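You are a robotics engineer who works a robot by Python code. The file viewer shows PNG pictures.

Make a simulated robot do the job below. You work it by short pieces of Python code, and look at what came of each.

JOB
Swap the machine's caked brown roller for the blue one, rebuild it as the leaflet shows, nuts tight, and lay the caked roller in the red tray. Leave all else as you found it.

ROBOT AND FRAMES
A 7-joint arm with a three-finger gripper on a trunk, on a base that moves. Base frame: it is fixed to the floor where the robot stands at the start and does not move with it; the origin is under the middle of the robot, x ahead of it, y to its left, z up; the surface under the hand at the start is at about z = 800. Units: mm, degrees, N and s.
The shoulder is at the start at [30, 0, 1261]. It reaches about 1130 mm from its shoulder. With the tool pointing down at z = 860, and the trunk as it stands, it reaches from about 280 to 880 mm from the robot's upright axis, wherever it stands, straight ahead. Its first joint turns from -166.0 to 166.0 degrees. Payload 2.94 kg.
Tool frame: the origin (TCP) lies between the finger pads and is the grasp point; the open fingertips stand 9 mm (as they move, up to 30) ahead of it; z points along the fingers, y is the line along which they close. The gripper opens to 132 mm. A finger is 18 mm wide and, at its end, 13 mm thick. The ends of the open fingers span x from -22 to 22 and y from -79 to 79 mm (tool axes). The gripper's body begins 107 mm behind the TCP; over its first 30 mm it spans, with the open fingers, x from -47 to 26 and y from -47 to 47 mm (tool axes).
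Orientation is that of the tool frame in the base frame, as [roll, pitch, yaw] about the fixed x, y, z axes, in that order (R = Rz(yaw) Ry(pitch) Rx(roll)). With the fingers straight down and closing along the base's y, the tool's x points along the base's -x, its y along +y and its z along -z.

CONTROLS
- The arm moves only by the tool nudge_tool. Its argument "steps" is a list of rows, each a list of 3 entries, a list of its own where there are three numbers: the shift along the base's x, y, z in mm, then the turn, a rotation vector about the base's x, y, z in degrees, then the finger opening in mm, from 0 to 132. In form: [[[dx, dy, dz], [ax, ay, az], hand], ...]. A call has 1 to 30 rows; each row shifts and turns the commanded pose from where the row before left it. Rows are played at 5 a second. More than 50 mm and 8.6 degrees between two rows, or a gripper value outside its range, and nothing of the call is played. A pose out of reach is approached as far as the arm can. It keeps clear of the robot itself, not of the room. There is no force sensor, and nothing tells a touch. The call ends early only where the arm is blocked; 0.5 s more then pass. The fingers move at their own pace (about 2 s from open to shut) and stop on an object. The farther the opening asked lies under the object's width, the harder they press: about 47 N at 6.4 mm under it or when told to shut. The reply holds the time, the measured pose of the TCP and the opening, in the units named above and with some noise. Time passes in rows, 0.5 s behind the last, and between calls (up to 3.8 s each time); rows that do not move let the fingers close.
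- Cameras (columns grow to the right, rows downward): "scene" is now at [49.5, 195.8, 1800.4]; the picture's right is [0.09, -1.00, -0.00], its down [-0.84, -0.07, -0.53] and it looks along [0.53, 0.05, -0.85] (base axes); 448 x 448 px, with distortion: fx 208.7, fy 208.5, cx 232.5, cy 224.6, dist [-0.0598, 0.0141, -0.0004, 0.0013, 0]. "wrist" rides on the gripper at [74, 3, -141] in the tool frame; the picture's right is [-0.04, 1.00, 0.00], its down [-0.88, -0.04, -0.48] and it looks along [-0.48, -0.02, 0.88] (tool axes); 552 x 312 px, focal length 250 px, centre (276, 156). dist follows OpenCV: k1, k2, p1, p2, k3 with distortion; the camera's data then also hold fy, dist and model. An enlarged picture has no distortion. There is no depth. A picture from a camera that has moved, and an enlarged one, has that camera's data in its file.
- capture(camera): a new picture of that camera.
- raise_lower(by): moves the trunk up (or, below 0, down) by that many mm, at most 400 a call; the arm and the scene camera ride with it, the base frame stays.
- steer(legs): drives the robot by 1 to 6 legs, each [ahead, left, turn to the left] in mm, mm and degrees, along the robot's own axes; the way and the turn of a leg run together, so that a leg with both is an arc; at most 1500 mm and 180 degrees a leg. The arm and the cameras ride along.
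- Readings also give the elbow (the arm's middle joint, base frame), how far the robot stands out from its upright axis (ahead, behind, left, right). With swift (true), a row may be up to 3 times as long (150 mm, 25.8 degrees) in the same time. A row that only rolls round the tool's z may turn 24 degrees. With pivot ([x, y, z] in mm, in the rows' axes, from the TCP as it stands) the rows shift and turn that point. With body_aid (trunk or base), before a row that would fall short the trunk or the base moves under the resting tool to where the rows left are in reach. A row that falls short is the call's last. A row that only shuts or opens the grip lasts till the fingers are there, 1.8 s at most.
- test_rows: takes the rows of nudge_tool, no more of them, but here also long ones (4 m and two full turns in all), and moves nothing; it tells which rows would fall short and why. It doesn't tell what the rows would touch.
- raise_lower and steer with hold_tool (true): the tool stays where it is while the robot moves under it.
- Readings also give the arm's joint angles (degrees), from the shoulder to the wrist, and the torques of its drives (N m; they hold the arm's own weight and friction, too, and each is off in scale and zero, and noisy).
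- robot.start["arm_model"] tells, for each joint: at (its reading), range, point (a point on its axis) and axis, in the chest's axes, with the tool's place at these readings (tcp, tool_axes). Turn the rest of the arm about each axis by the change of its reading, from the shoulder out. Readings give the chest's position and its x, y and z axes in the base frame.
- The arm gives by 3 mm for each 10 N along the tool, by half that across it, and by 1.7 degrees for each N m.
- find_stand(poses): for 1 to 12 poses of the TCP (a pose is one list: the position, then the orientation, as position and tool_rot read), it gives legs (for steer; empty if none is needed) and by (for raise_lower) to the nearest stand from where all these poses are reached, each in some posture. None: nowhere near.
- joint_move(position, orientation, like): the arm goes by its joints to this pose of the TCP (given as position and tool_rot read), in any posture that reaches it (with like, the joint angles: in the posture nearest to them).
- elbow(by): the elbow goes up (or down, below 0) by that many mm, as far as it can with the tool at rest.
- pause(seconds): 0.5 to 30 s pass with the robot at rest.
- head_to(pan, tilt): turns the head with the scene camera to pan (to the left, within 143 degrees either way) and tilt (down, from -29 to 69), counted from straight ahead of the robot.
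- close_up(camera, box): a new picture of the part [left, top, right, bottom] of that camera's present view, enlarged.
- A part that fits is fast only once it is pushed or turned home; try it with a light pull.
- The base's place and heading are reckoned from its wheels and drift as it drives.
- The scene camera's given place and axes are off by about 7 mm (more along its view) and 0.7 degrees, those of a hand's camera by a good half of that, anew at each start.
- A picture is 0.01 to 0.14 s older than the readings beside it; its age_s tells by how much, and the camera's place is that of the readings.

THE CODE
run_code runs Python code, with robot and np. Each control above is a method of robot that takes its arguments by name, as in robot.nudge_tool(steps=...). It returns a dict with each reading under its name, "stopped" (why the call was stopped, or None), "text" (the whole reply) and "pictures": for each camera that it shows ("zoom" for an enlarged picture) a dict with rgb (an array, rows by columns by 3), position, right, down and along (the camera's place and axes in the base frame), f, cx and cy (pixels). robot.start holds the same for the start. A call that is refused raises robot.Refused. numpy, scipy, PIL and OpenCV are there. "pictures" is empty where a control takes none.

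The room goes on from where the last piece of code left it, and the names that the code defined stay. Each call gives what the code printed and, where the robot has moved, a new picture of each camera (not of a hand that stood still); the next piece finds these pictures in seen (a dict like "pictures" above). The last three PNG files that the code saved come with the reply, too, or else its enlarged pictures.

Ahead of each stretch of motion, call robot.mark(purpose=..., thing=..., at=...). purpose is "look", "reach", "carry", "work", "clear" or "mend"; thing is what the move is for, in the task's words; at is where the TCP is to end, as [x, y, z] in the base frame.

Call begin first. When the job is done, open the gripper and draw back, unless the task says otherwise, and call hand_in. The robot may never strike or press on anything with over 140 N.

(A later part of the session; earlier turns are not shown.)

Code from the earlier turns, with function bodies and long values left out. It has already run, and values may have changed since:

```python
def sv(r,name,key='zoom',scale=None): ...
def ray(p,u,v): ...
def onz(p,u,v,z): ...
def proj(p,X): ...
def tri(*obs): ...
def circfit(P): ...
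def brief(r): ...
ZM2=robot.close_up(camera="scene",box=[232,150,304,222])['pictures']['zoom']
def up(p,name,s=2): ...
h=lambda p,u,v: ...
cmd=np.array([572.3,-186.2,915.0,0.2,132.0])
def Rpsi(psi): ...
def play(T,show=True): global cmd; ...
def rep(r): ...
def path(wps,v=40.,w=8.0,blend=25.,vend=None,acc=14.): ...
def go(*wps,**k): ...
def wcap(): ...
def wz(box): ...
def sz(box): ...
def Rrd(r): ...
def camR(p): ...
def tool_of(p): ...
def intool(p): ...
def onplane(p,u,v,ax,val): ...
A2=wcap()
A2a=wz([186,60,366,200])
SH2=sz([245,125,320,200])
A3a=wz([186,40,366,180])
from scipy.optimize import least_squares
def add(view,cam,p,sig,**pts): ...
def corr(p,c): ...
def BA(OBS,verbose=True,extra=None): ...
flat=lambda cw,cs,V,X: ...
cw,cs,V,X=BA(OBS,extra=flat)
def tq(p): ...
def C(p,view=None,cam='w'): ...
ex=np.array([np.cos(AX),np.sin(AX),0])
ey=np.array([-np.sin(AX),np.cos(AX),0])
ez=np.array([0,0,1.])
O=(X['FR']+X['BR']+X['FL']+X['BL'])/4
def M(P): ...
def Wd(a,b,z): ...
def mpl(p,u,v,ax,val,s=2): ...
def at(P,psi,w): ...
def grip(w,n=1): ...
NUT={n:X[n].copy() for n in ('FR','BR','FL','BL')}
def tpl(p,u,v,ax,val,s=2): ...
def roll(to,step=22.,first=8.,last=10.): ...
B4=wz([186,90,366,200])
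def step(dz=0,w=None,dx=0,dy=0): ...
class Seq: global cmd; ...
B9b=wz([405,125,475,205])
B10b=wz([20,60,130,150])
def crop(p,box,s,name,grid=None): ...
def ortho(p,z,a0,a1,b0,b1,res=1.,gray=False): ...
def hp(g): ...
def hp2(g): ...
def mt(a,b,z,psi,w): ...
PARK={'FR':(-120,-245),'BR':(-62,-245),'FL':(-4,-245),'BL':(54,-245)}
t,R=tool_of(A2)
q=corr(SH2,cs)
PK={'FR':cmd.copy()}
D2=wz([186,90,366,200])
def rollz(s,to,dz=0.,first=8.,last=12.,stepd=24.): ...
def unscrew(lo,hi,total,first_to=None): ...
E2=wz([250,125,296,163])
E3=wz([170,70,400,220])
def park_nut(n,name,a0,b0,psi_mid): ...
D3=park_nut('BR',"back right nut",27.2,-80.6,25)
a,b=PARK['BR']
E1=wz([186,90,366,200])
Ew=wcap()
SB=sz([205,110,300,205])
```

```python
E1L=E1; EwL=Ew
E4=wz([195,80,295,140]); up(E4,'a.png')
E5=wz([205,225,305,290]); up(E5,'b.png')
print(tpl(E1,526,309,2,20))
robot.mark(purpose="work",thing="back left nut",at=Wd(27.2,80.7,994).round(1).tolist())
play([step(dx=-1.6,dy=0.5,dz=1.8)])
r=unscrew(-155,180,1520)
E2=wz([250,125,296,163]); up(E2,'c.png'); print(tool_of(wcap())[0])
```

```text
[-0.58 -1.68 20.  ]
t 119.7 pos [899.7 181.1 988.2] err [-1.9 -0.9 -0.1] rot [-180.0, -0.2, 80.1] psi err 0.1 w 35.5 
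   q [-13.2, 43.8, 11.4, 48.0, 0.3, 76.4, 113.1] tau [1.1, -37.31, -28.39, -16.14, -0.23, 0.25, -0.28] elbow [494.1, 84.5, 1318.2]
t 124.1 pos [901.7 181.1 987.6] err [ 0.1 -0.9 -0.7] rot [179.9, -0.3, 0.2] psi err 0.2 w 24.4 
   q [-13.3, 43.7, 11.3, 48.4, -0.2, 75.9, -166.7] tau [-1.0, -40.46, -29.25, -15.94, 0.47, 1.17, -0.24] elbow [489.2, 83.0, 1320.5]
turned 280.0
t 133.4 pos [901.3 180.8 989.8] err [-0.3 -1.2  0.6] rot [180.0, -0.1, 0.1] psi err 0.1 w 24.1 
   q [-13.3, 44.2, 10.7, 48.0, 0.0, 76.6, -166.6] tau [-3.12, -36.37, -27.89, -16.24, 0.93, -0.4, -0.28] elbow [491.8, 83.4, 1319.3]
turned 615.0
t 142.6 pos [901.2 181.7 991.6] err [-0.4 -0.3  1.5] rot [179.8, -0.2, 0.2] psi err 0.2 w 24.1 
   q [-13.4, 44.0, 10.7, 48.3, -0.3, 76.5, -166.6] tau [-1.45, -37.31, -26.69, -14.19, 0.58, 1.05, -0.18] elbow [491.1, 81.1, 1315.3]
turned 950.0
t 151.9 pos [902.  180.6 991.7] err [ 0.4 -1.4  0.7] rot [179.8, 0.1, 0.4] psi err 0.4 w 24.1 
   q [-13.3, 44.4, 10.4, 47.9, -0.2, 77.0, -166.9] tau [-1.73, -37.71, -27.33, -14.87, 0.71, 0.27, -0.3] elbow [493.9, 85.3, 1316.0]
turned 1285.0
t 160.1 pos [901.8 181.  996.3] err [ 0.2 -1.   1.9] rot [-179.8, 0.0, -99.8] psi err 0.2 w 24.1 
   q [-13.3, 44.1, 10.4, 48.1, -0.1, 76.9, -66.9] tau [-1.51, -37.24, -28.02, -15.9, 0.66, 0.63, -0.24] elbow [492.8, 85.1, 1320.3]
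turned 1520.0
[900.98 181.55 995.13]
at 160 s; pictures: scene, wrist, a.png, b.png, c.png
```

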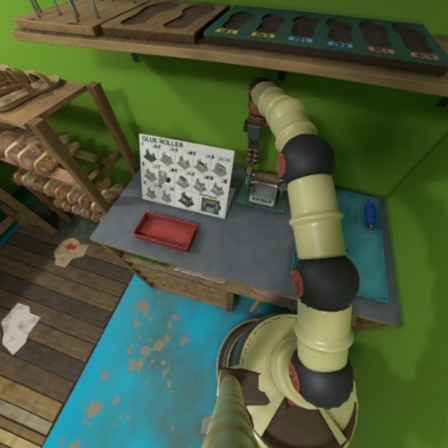

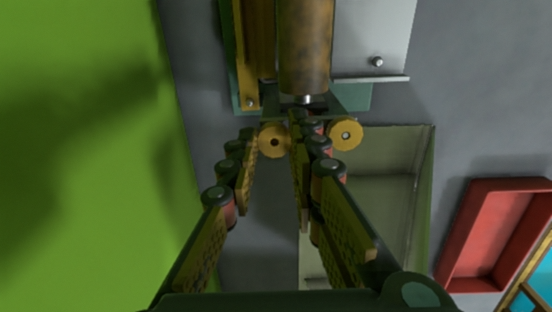

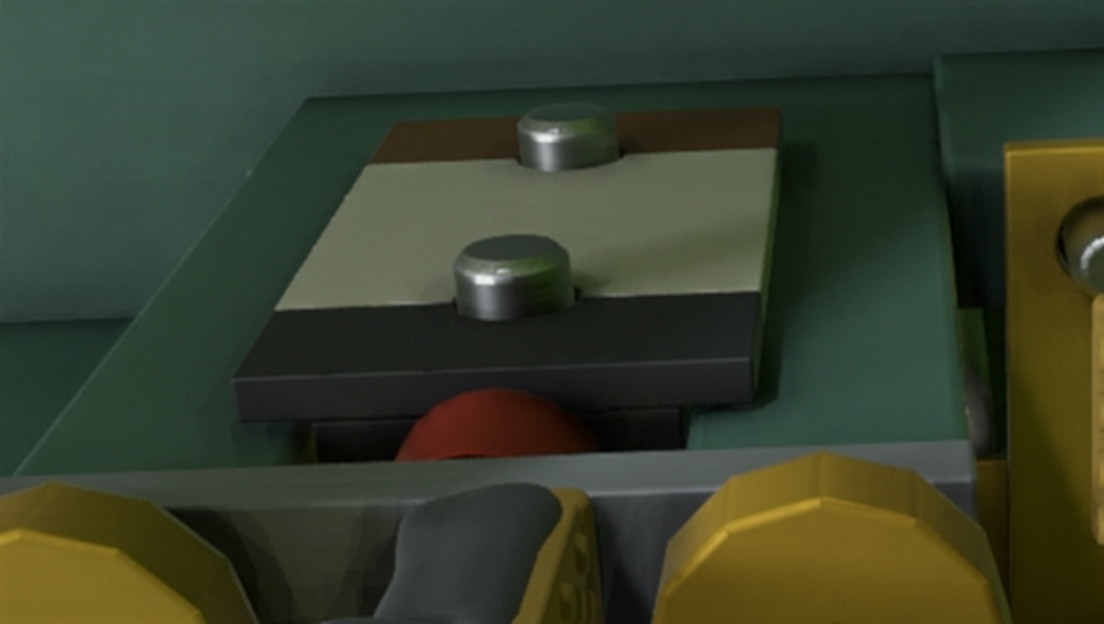

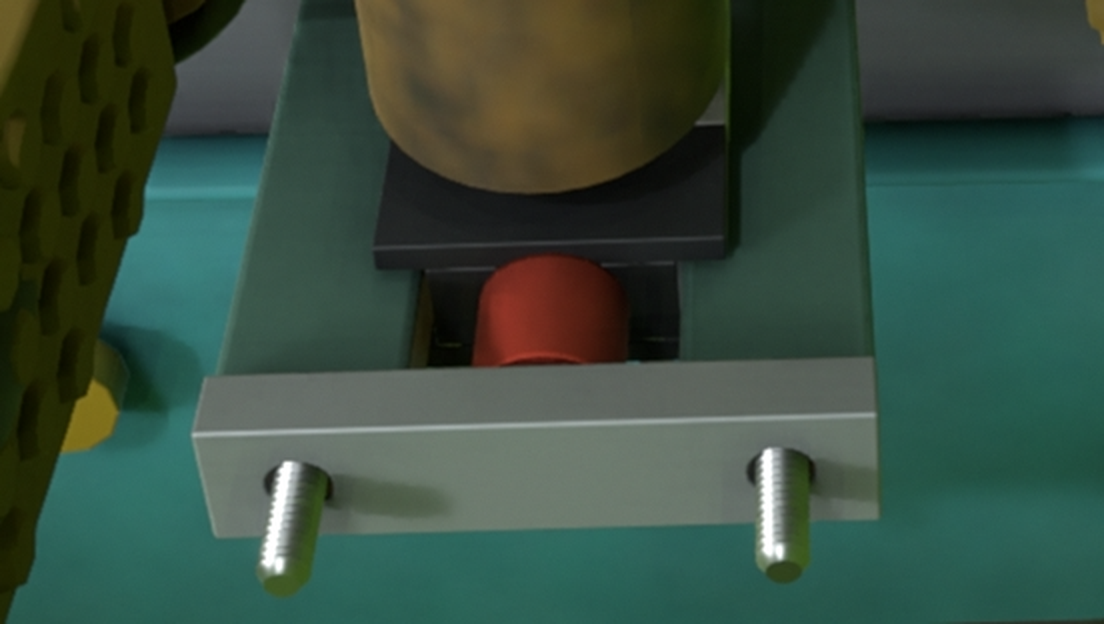

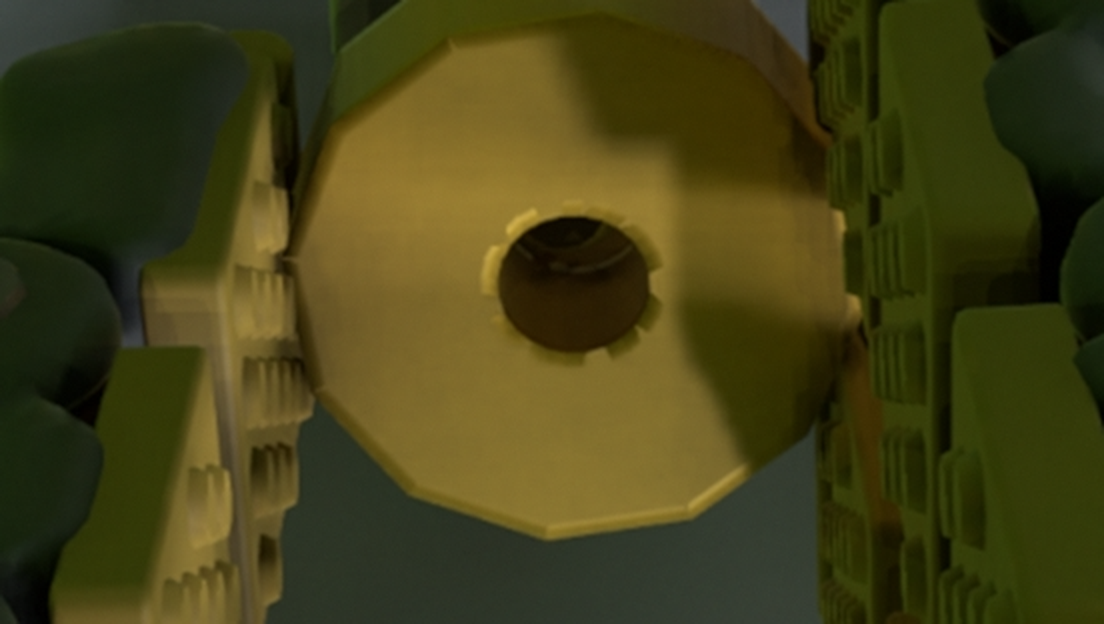

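```python
PARK['BL']=(-4,-245);PARK['FL']=(54,-245)
E6=wz([255,60,385,160]); up(E6,'c.png')
def park_nut(n,name,a0,b0,psi_mid,z=834.5):
    a,b=PARK[n]
    robot.mark(purpose="carry",thing=name,at=Wd(a,b,z).round(1).tolist())
    r=go(mt(a0,b0,1024,cmd[3],16),mt(a+(a0-a)*.1,-215,1022,psi_mid,16),mt(a,b,875,-10,16),mt(a,b,z,-10,16),blend=[12,60,20],vend=3,acc=10)
    PK[n]=cmd.copy()
    robot.mark(purpose="clear",thing=name,at=Wd(a,b,900).round(1).tolist())
    grip(36)
    return wz([186,90,366,200])
D3=park_nut('BL',"back left nut",27.2,80.7,10,z=835.5); up(D3,'a.png')
a,b=PARK['BL']
robot.mark(purpose="reach",thing="front left nut",at=Wd(-27.2,80.5,987).round(1).tolist())
r=go(mt(a,b,900,-15,36),mt(-10,-200,1025,-35,36),mt(-28,80.5,1025,-100,36),mt(-28,80.5,988.5,-100,36),blend=[40,60,20],vend=3,acc=10)
E1=wz([186,90,366,200]); up(E1,'b.png'); Ew=wcap(); print(tool_of(Ew)[0],NUT['FL'])
SB=sz([205,110,300,205]); up(SB,'c.png')
```

```text
t 163.9 pos [ 815.3 -135.1  836.7] err [-0.1 -1.4  2. ] rot [-180.0, -0.2, 169.9] psi err -0.1 w 24.1 
   q [11.4, 32.7, 25.5, 69.9, 0.0, 51.7, -1.2] tau [1.49, -32.33, -25.81, -14.06, -0.11, 0.11, -0.26] elbow [467.6, -64.3, 1335.2]
t 165.6 pos [ 815.1 -133.6  835. ] err [-0.3  0.1  0.3] rot [-180.0, -0.2, 169.9] psi err -0.1 w 36.1 
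   q [11.3, 32.8, 25.6, 70.0, 0.0, 51.6, -1.1] tau [0.52, -32.83, -26.29, -13.83, -0.14, 0.19, -0.21] elbow [468.4, -64.2, 1331.7]
t 170.3 pos [847.7 190.4 991.8] err [-1.1 -0.6  4.1] rot [-179.8, 0.0, 80.0] psi err 0.0 w 36.1 
   q [-14.9, 33.9, 15.8, 59.5, 0.0, 70.5, 115.0] tau [1.02, -34.87, -27.38, -15.68, -0.22, 0.16, -0.28] elbow [449.3, 83.2, 1360.9]
[848.06 191.27 989.5 ] [848.52 191.25 965.54]
at 170 s; pictures: scene, wrist, a.png, b.png, c.png
```

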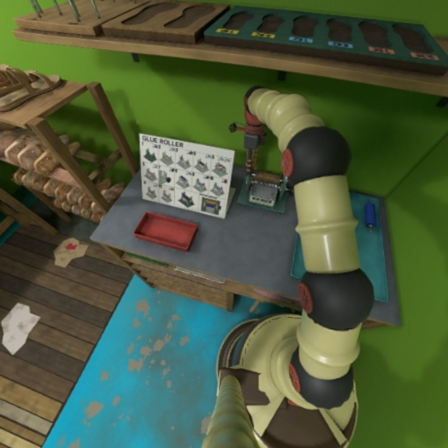

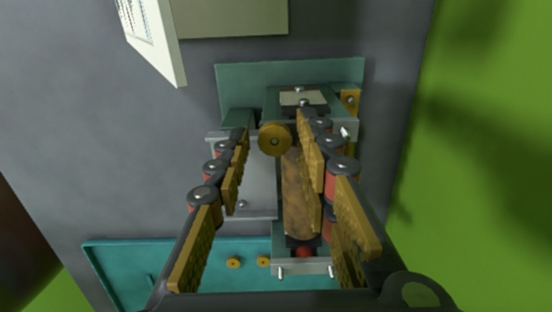

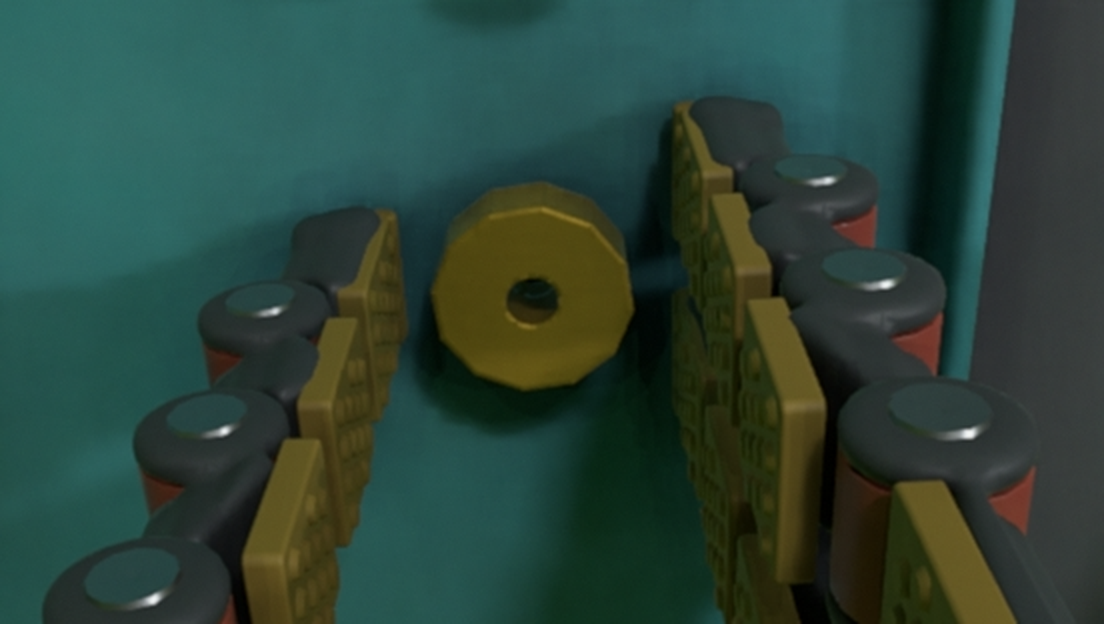

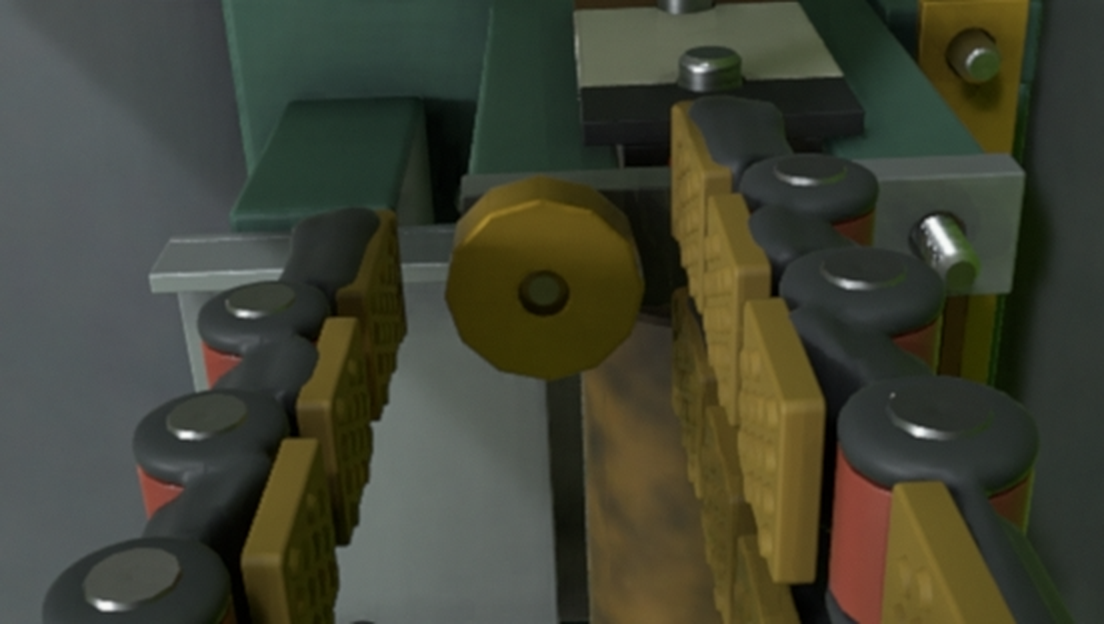

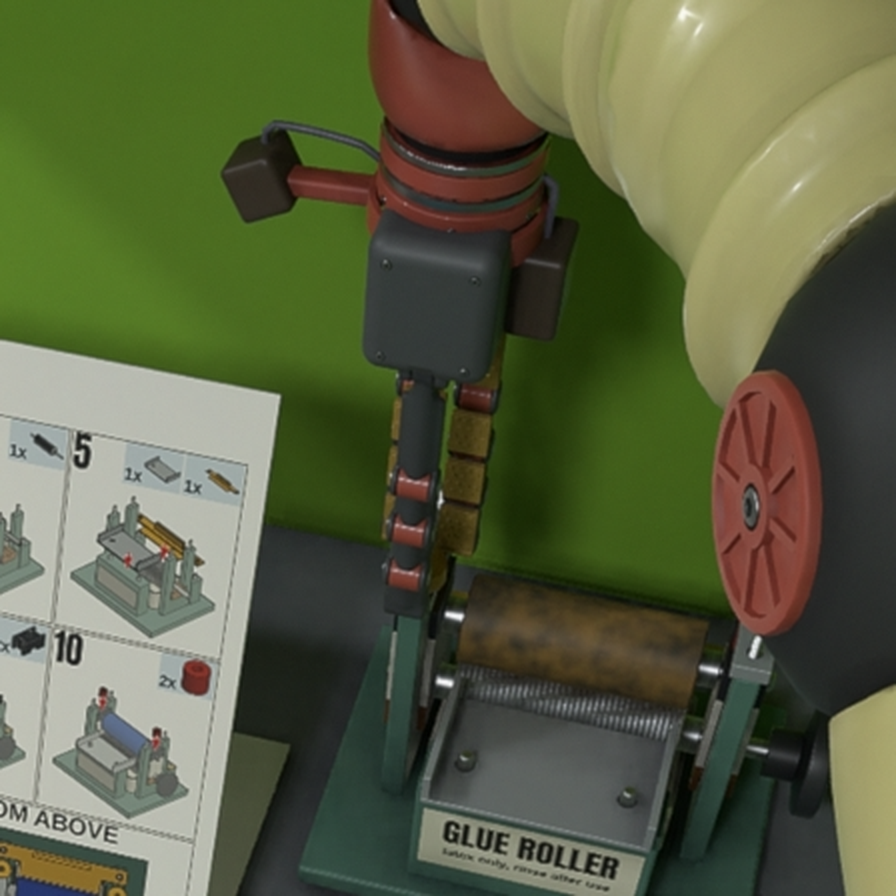

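```python
E7=wz([140,50,220,110]); up(E7,'a.png')
P,res=tri((C(Ew),181,86),h(C(SB,None,'s'),280,395)); print(P,res,M(P))
print(tpl(E1,544,292,2,24), tpl(E1,446,288,2,24),tpl(E1,644,286,2,24))
```

```text
[ 837.32  257.89 1062.37] [0.19, 0.19] [ -49.9   144.05 1062.37]
[-0.2   0.64 24.  ] [  0.97 -12.01  24.  ] [ 0.06 13.62 24.  ]
at 170 s; pictures: a.png
```

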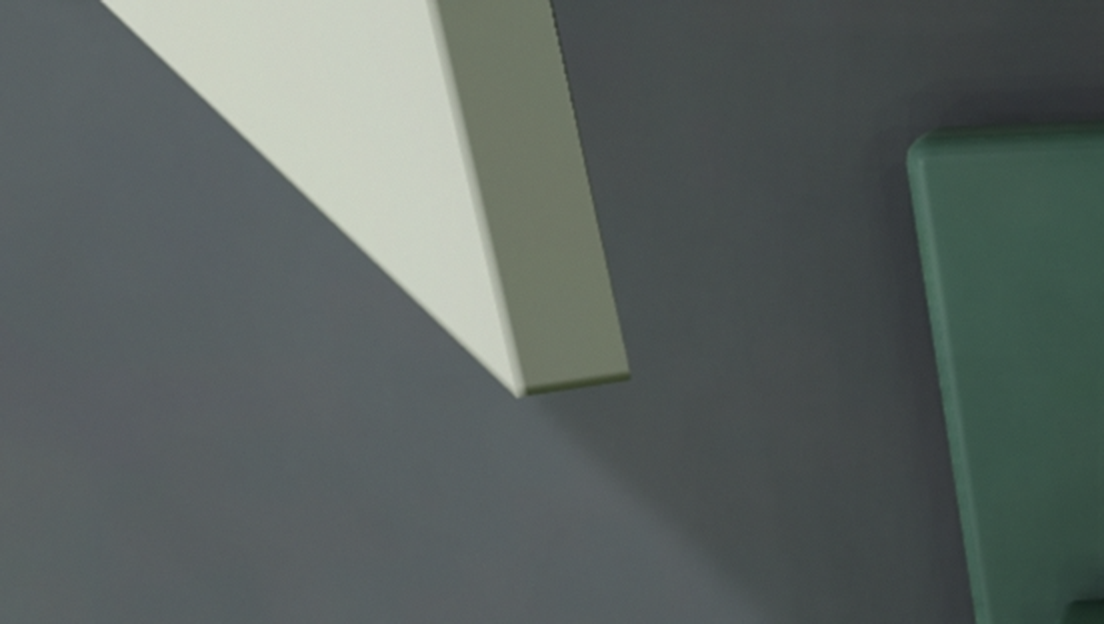

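```python
robot.mark(purpose="work",thing="front left nut",at=Wd(-27.2,80.5,994).round(1).tolist())
play([step(dx=0.4,dz=-1.6)])
r=unscrew(-153,182,1520)
E2=wz([250,125,296,163]); up(E2,'a.png'); print(tool_of(wcap())[0])
E8=wz([160,60,330,170]); up(E8,'b.png')
SB=sz([205,110,300,205]); up(SB,'c.png')
```

```text
t 171.0 pos [850.2 191.1 986.5] err [1.  0.1 0.4] rot [-179.8, 0.1, 80.0] psi err 0.0 w 36.1 
   q [-14.9, 34.2, 15.7, 59.3, 0.0, 70.5, 115.0] tau [1.11, -35.33, -27.39, -15.57, -0.21, 0.1, -0.28] elbow [452.4, 82.8, 1357.4]
t 175.4 pos [849.3 190.  988.2] err [ 0.1 -1.   2.1] rot [179.9, -0.3, 2.1] psi err 0.1 w 24.5 
   q [-15.0, 33.9, 16.0, 59.6, -0.2, 70.0, -166.9] tau [-1.45, -33.99, -26.23, -14.58, 0.46, 0.12, -0.18] elbow [449.5, 85.0, 1364.0]
turned 282.0
t 184.8 pos [849.7 190.  989. ] err [ 0.5 -1.   2. ] rot [179.8, -0.5, 1.8] psi err -0.2 w 23.8 
   q [-15.0, 33.8, 16.1, 59.4, -0.3, 70.0, -166.4] tau [-3.37, -34.3, -27.01, -15.34, 1.19, 0.04, -0.16] elbow [449.7, 85.8, 1360.3]
turned 617.0
t 194.3 pos [849.  190.4 988.5] err [-0.2 -0.6  0.6] rot [-179.9, -0.3, 2.1] psi err 0.1 w 24.2 
   q [-15.0, 33.7, 16.2, 59.4, -0.2, 70.1, -166.8] tau [0.24, -31.76, -25.38, -14.26, 0.14, 0.39, -0.22] elbow [450.2, 83.0, 1359.8]
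turned 952.0
t 203.6 pos [849.1 190.3 989.7] err [-0.1 -0.7  0.9] rot [179.9, -0.2, 2.3] psi err 0.3 w 23.8 
   q [-15.0, 33.9, 16.1, 59.1, -0.2, 70.4, -167.1] tau [-1.55, -31.41, -26.14, -15.4, 0.51, -0.45, -0.27] elbow [447.4, 85.7, 1357.1]
turned 1287.0
t 212.1 pos [848.8 190.7 993.3] err [-0.4 -0.3  1.1] rot [-179.7, -0.4, -99.6] psi err 0.4 w 24.4 
   q [-15.1, 33.7, 16.0, 59.1, -0.5, 70.8, -65.1] tau [-1.38, -35.01, -27.62, -15.88, 0.69, 0.17, -0.19] elbow [449.2, 84.5, 1363.4]
turned 1520.0
[848.11 190.15 991.98]
at 212 s; pictures: scene, wrist, a.png, b.png, c.png
```

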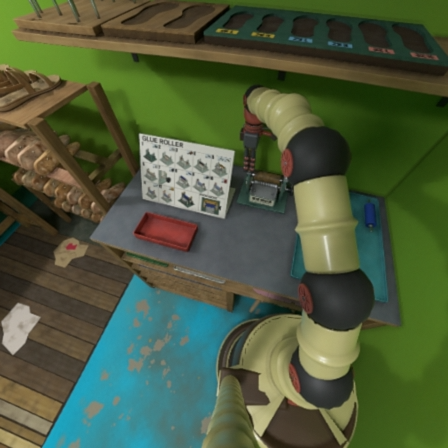

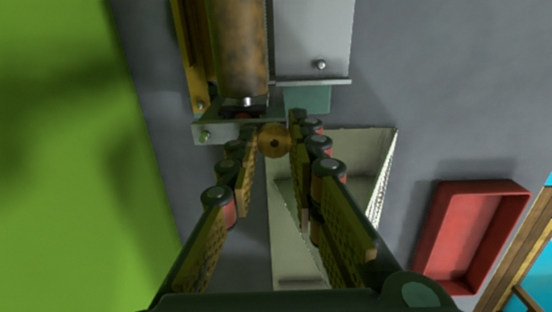

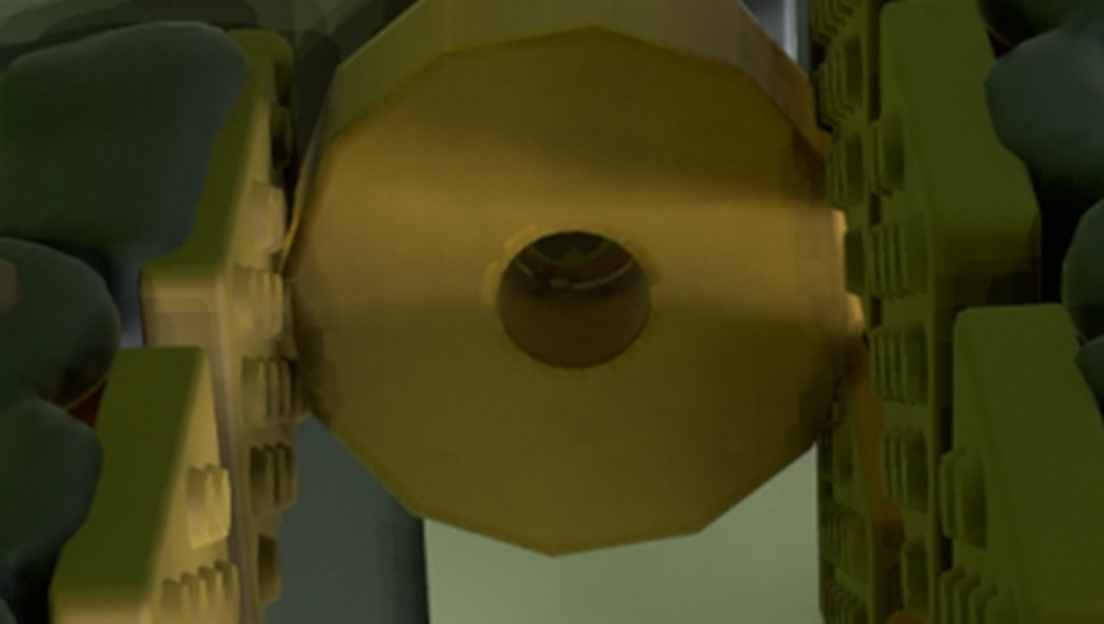

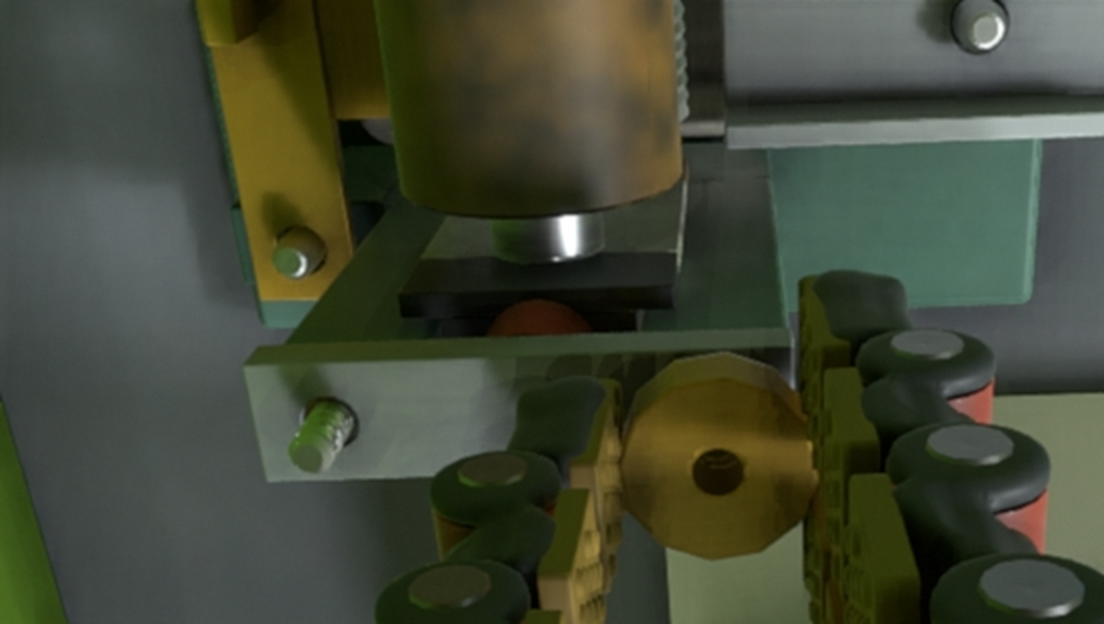

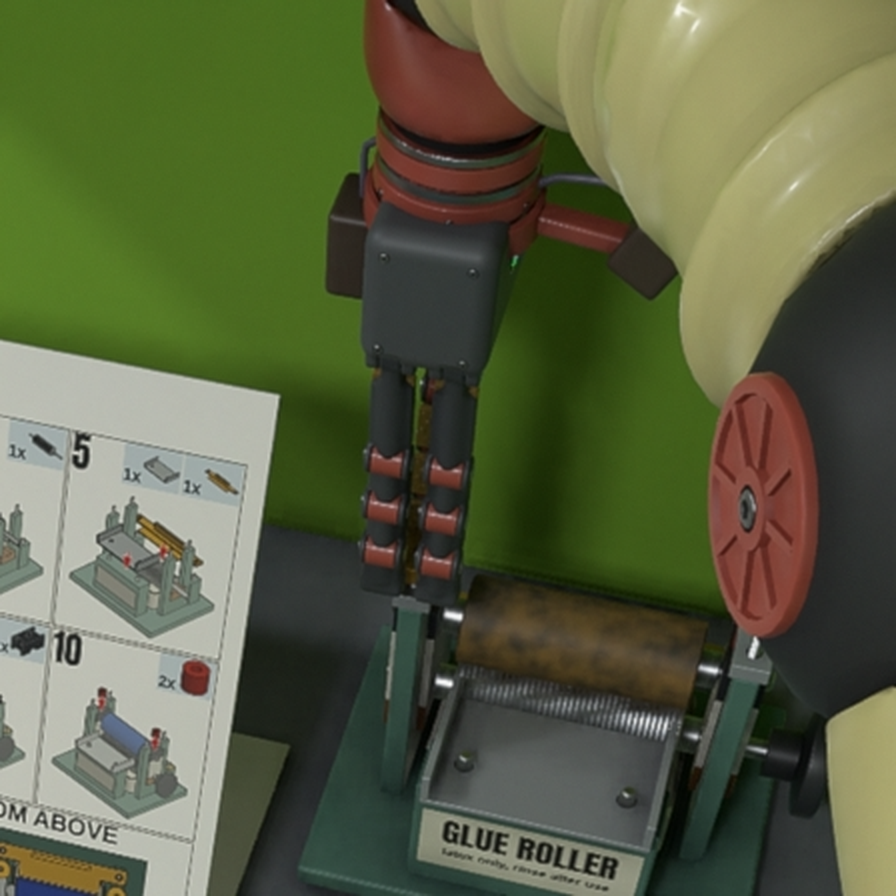

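```python
q=C(E5)
print('stud tips',mpl(q,283,583,1,-80.5),mpl(q,784,571,1,-80.5),'holes',mpl(q,297,483,1,-80.5),mpl(q,782,470,1,-80.5))
zb=mpl(q,782,470,1,-80.5)[2]
print('bar top',[mpl(q,u,v,2,zb) for u,v in [(193,435),(876,412),(215,537),(878,519)]])
bi=mpl(q,876,412,2,zb)[1]
print('bar bottom',[mpl(q,u,v,1,bi) for u,v in [(204,378),(871,357)]])
for bb in (-66,-68,-70): print('block inner face at',bb,[mpl(q,u,v,1,bb) for u,v in [(374,247),(724,237),(724,125)]])
print('buffer',[mpl(q,u,v,1,-71.5) for u,v in [(550,254),(548,351)]],[mpl(q,u,v,1,-80.5) for u,v in [(475,345),(629,325)]])
print('slot',[mpl(q,u,v,1,-73) for u,v in [(408,367),(418,270),(679,262),(680,360),(218,374),(866,357)]])
print('--- left, outer face E4 and inner E8')
q=C(E4)
for bb in (92,94,96): print('block outer face at',bb,[mpl(q,u,v,1,bb) for u,v in [(232,380),(751,358),(276,310),(759,293),(370,164),(776,149)]])
print('tri block inner top corners',[M(tri(h(C(E8),*p1),h(C(B9b),*p2),h(C(B10b),*p3))[0]) for p1,p2,p3 in [((398,293),(385,484),(527,103)),((673,285),(521,196),(667,446))]])
print('tri block inner bottom',[M(tri(h(C(E8),*p1),h(C(B9b),*p2),h(C(B10b),*p3))[0]) for p1,p2,p3 in [((676,253),(440,131),(775,396))]])
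print('flange top outer edge',[M(tri(h(C(E8),*p1),h(C(B9b),*p2))[0]) for p1,p2 in [((673,307),(546,199))]])
```

```text
stud tips [-26.01 -80.5  964.51] [ 28.01 -80.5  964.72] holes [-26.48 -80.5  952.47] [ 27.96 -80.5  952.54]
bar top [array([-36.87, -71.8 , 952.54]), array([ 38.61, -71.21, 952.54]), array([-36.99, -89.39, 952.54]), array([ 38.57, -89.46, 952.54])]
bar bottom [array([-36.93, -71.21, 945.66]), array([ 38.39, -71.21, 945.42])]
block inner face at -66 [array([-18.87, -66.  , 932.54]), array([ 21.96, -66.  , 932.59]), array([ 21.83, -66.  , 915.56])]
block inner face at -68 [array([-19.33, -68.  , 930.8 ]), array([ 21.86, -68.  , 930.85]), array([ 21.73, -68.  , 913.66])]
block inner face at -70 [array([-19.8 , -70.  , 929.05]), array([ 21.76, -70.  , 929.11]), array([ 21.63, -70.  , 911.77])]
buffer [array([  1.04, -71.5 , 929.55]), array([  1.78, -71.5 , 943.15])] [array([ -8.21, -80.5 , 934.77]), array([  9.98, -80.5 , 932.57])]
slot [array([-14.28, -73.  , 943.55]), array([-14.76, -73.  , 930.03]), array([ 16.29, -73.  , 929.98]), array([ 16.73, -73.  , 943.66]), array([-35.97, -73.  , 943.76]), array([ 37.86, -73.  , 943.98])]
--- left, outer face E4 and inner E8
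block outer face at 92 [array([-18.74,  92.  , 934.11]), array([ 21.85,  92.  , 933.55]), array([-18.76,  92.  , 916.71]), array([ 21.88,  92.  , 917.11]), array([-18.6 ,  92.  , 870.46]), array([ 21.91,  92.  , 870.8 ])]
block outer face at 94 [array([-17.17,  94.  , 939.92]), array([ 22.2 ,  94.  , 939.39]), array([-17.2 ,  94.  , 923.05]), array([ 22.23,  94.  , 923.44]), array([-17.04,  94.  , 878.18]), array([ 22.26,  94.  , 878.51])]
block outer face at 96 [array([-15.61,  96.  , 945.74]), array([ 22.54,  96.  , 945.22]), array([-15.63,  96.  , 929.38]), array([ 22.58,  96.  , 929.77]), array([-15.48,  96.  , 885.91]), array([ 22.6 ,  96.  , 886.22])]
tri block inner top corners [array([ 19.85,  68.41, 932.62]), array([-20.92,  68.68, 932.  ])]
tri block inner bottom [array([-21.05,  68.44, 913.15])]
flange top outer edge [array([-21.78,  70.28, 933.51])]
at 212 s; pictures: none, as the robot has not moved
```

```python
arcsR=[(C(A2a,'A2'),[(560,103),(600,124),(660,136),(720,135),(750,128)]),(C(B4),[(367,10),(372,80),(387,143)]),(C(A3a,'A3'),[(447,268),(470,215),(490,150),(518,70)]),(C(E5),[(365,60),(390,140),(450,178),(540,192),(620,176),(690,132),(722,75)])]
arcsL=[(C(E8),[(402,190),(440,210),(520,217),(600,211),(680,180)]),(C(B9b),[(330,97),(375,150),(388,220),(383,300),(355,370),(300,420)]),(C(B10b),[(745,62),(703,130),(695,210),(720,310),(770,385),(830,411)])]
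def f(x):
    ac,zc,Rr,bR,bL=x;res=[]
    for arcs,bb in ((arcsR,bR),(arcsL,bL)):
        for q,pts in arcs:
            th=np.radians(np.arange(-20,200,.25))
            P=O+np.outer(ac+Rr*np.cos(th),ex)+bb*ey+np.outer(zc+Rr*np.sin(th),ez)
            uv=proj(q,P);sc=np.linalg.norm(P.mean(0)-q['position'])/q['f']
            for u,v in pts: res.append(np.min(np.linalg.norm(uv-[u/2,v/2],axis=1))*sc)
    return res
s=least_squares(f,[0,913.5,21,-55,55],diff_step=1e-3,x_scale=1.);print(s.x,np.round(s.fun,1))
q=C(ZM2,'S2','s')
print([mpl(q,u,v,2,933) for u,v in [(278,290),(590,350)]])
q=C(B4); print('B4 block/bar',[mpl(q,u,v,2,932) for u,v in [(367,10),(452,10),(604,100)]],[mpl(q,u,v,2,952.8) for u,v in [(461,100),(598,100)]])
up(A3a,'a.png')
```

```text
[ -0.33 911.11  22.02 -58.11  56.95] [0.1 0.5 0.4 0.6 0.2 1.1 0.7 0.3 0.1 0.2 0.7 0.3 0.4 0.9 1.1 0.6 0.  0.6 0.7 0.1 1.6 1.3 0.9 0.  0.  0.9 1.  1.6 1.6 0.8 0.4 1.2 0.6 0.  0.5 0.1]
[array([ -9.63,  57.54, 933.  ]), array([ -7.5 , -57.38, 933.  ])]
B4 block/bar [array([  3.67, -58.94, 932.  ]), array([  3.22, -70.83, 932.  ]), array([-10.57, -91.87, 932.  ])] [array([ -3.28, -72.64, 952.8 ]), array([ -3.96, -90.35, 952.8 ])]
at 212 s; pictures: a.png
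```

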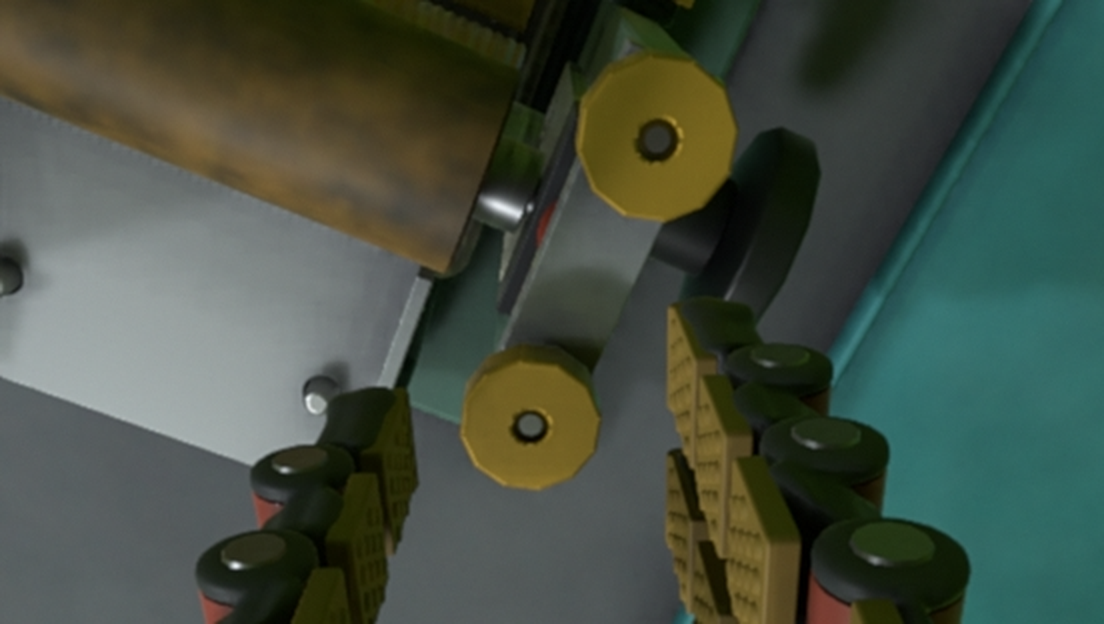

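```python
D3=park_nut('FL',"front left nut",-27.2,80.5,10,z=834.5); up(D3,'a.png')
a,b=PARK['FL']
robot.mark(purpose="reach",thing="right bar",at=Wd(0,-80.5,977).round(1).tolist())
r=go(mt(a,b,900,-10.1,36),mt(35,-200,1020,-10.1,34),mt(0,-80.5,1020,-10.1,32),mt(0,-80.5,990,-10.1,32),blend=[40,60,20],vend=3,acc=10)
F1=wz([186,70,366,220]); up(F1,'b.png'); Fw=wcap(); print(M(tool_of(Fw)[0]))
SB=sz([255,150,310,205]); up(SB,'c.png')
```

```text
t 215.9 pos [ 872.1 -145.8  835.4] err [-0.4 -1.9  1.7] rot [-180.0, -0.1, 170.2] psi err 0.2 w 24.4 
   q [11.4, 41.9, 21.3, 58.7, 0.1, 57.9, -1.6] tau [0.62, -36.09, -26.54, -13.9, -0.22, 0.58, -0.25] elbow [500.2, -73.6, 1293.2]
t 217.7 pos [ 871.9 -143.9  834.6] err [-0.6 -0.   0.9] rot [-179.9, -0.1, 170.2] psi err 0.2 w 36.1 
   q [11.3, 41.9, 21.3, 58.7, 0.1, 57.8, -1.5] tau [1.42, -37.33, -27.55, -14.74, -0.16, 0.18, -0.3] elbow [500.9, -73.0, 1293.2]
t 221.9 pos [847.8  28.  990.2] err [-0.4  0.4  1. ] rot [179.9, 0.0, 169.6] psi err -0.3 w 31.7 
   q [-2.0, 29.3, 18.2, 64.2, 0.1, 68.0, 12.4] tau [1.21, -33.42, -26.74, -15.37, -0.07, 0.16, -0.26] elbow [439.6, 11.2, 1376.5]
[  0.15 -80.68 990.19]
at 222 s; pictures: scene, wrist, a.png, b.png, c.png
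```

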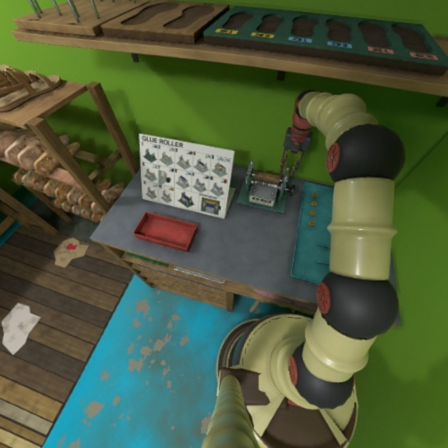

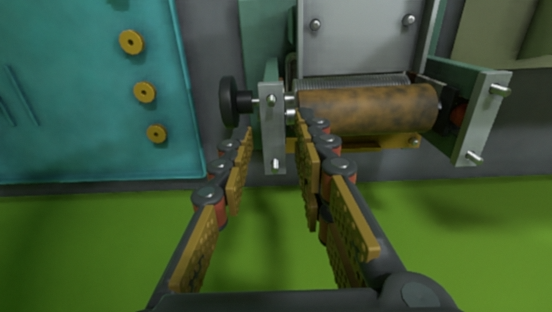

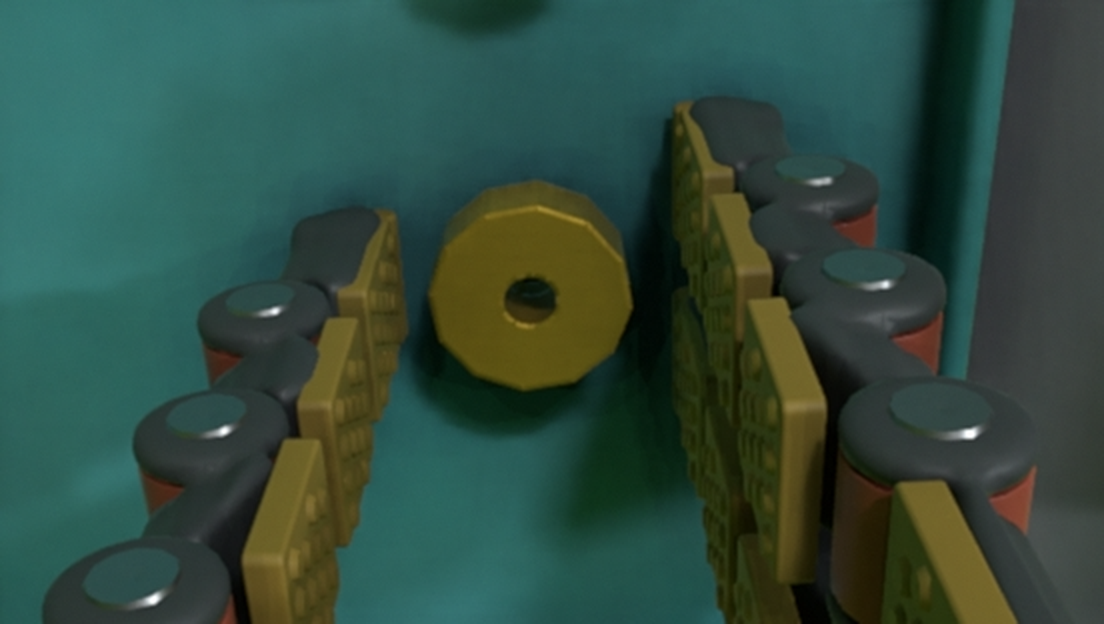

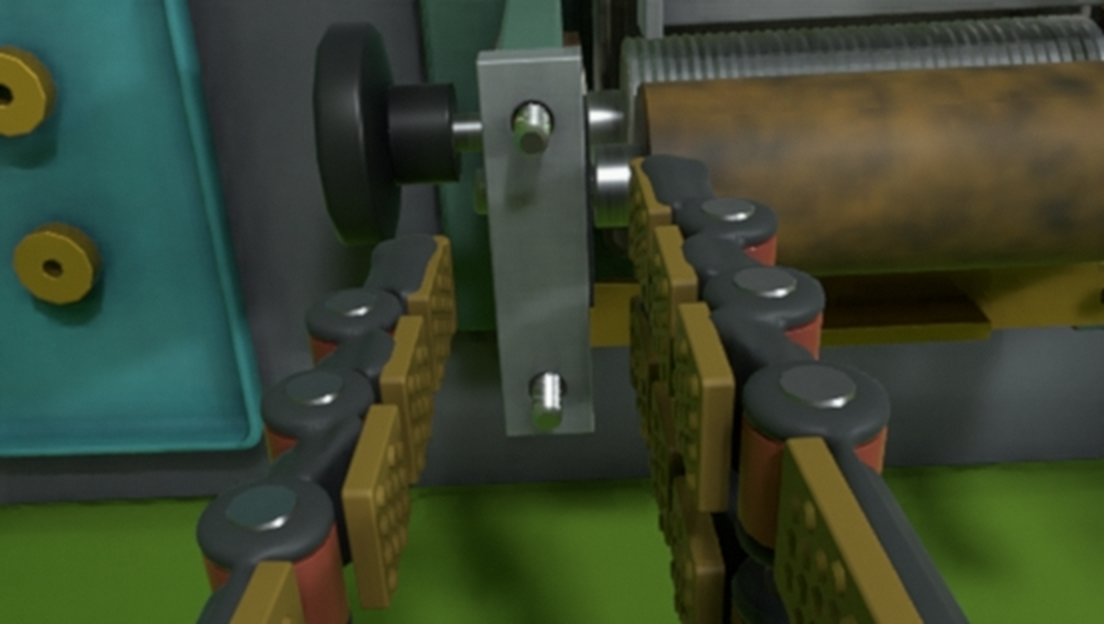

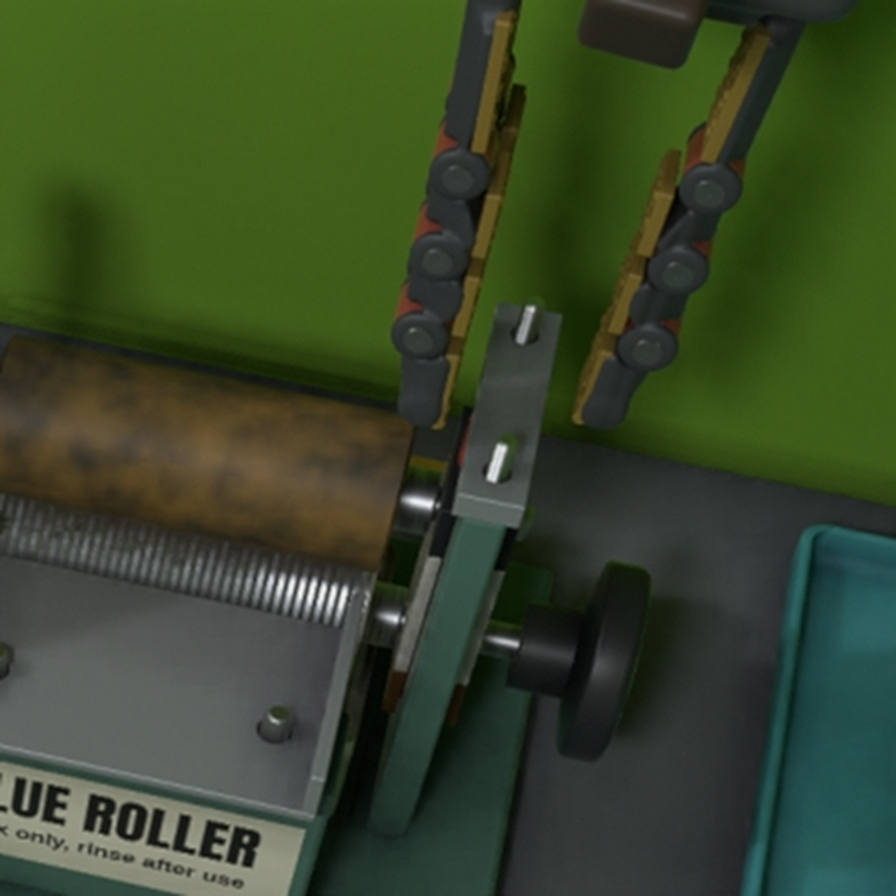

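```python
P=np.array([tpl(F1,u,v,2,37.5) for u,v in [(478,64),(581,60),(507,436),(594,431)]]);print(P,P.mean(0))
S=np.array([tpl(F1,u,v,2,25.6) for u,v in [(532,141),(547,420)]]);print(S,S.mean(0),np.degrees(np.arctan2(*(S[0]-S[1])[[1,0]])))
F2=wz([255,80,325,150]); up(F2,'a.png')
```

```text
[[ 37.97  -9.24  37.5 ]
 [ 37.85   8.36  37.5 ]
 [-37.74  -9.19  37.5 ]
 [-37.37   8.74  37.5 ]] [ 0.18 -0.33 37.5 ]
[[ 27.74  -0.42  25.6 ]
 [-26.76  -0.46  25.6 ]] [ 0.49 -0.44 25.6 ] 0.03946086080666039
at 222 s; pictures: a.png
```

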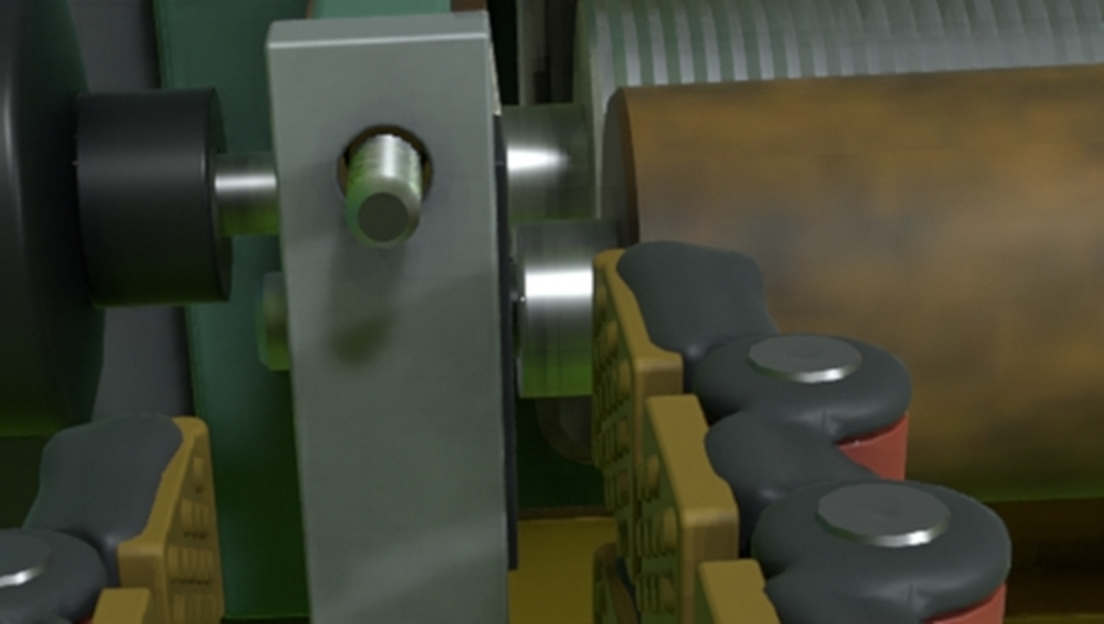

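```python
print('block inner',tpl(F2,501,116,2,60.5),tpl(F2,517,566,2,60.5),'roller end',tpl(F2,636,238,2,60),tpl(F2,625,90,2,74),'collar',tpl(F2,523,390,2,74),tpl(F2,520,228,2,78),'journal end',tpl(F2,262,340,2,76))
robot.mark(purpose="reach",thing="right bar",at=Wd(0,-80.7,976.8).round(1).tolist())
r=Seq().go(mt(0,-80.7,976.8,-10.1,28),v=8,acc=5,vend=3).grip(9).play()
BAR={'R':cmd.copy()}
F3=wz([186,70,366,220]); up(F3,'a.png'); print(M(tool_of(wcap())[0]))
robot.mark(purpose="carry",thing="right bar",at=Wd(-110,-310,832).round(1).tolist())
r=go(step(dz=27),v=9,acc=4,vend=5)
F4=wz([186,70,366,220]); up(F4,'b.png')
SB=sz([255,150,310,205]); up(SB,'c.png')
```

```text
block inner [25.58  9.8  60.5 ] [-20.11  10.14  60.5 ] roller end [13.7  22.08 60.  ] [24.   22.24 74.  ] collar [-6.51 11.65 74.  ] [ 9.47 11.89 78.  ] journal end [ -0.55 -15.06  76.  ]
t 224.0 pos [847.5  28.3 978.2] err [-0.6  0.9  2.2] rot [-179.8, -0.4, 169.7] psi err -0.2 w 18.1 
   q [-2.1, 30.0, 18.6, 64.2, -0.1, 67.3, 12.6] tau [1.17, -33.46, -27.24, -15.61, -0.21, 0.25, -0.25] elbow [445.1, 12.5, 1372.9]
[  0.47 -79.92 977.08]
t 225.3 pos [ 847.8   27.5 1004.2] err [-0.3  0.1  1.2] rot [-179.8, -0.3, 169.7] psi err -0.2 w 18.1 
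   q [-2.1, 29.3, 17.3, 63.4, -0.1, 69.9, 12.5] tau [1.44, -34.1, -27.31, -15.78, -0.19, 0.37, -0.28] elbow [443.4, 11.0, 1379.4]
at 225 s; pictures: scene, wrist, a.png, b.png, c.png
```

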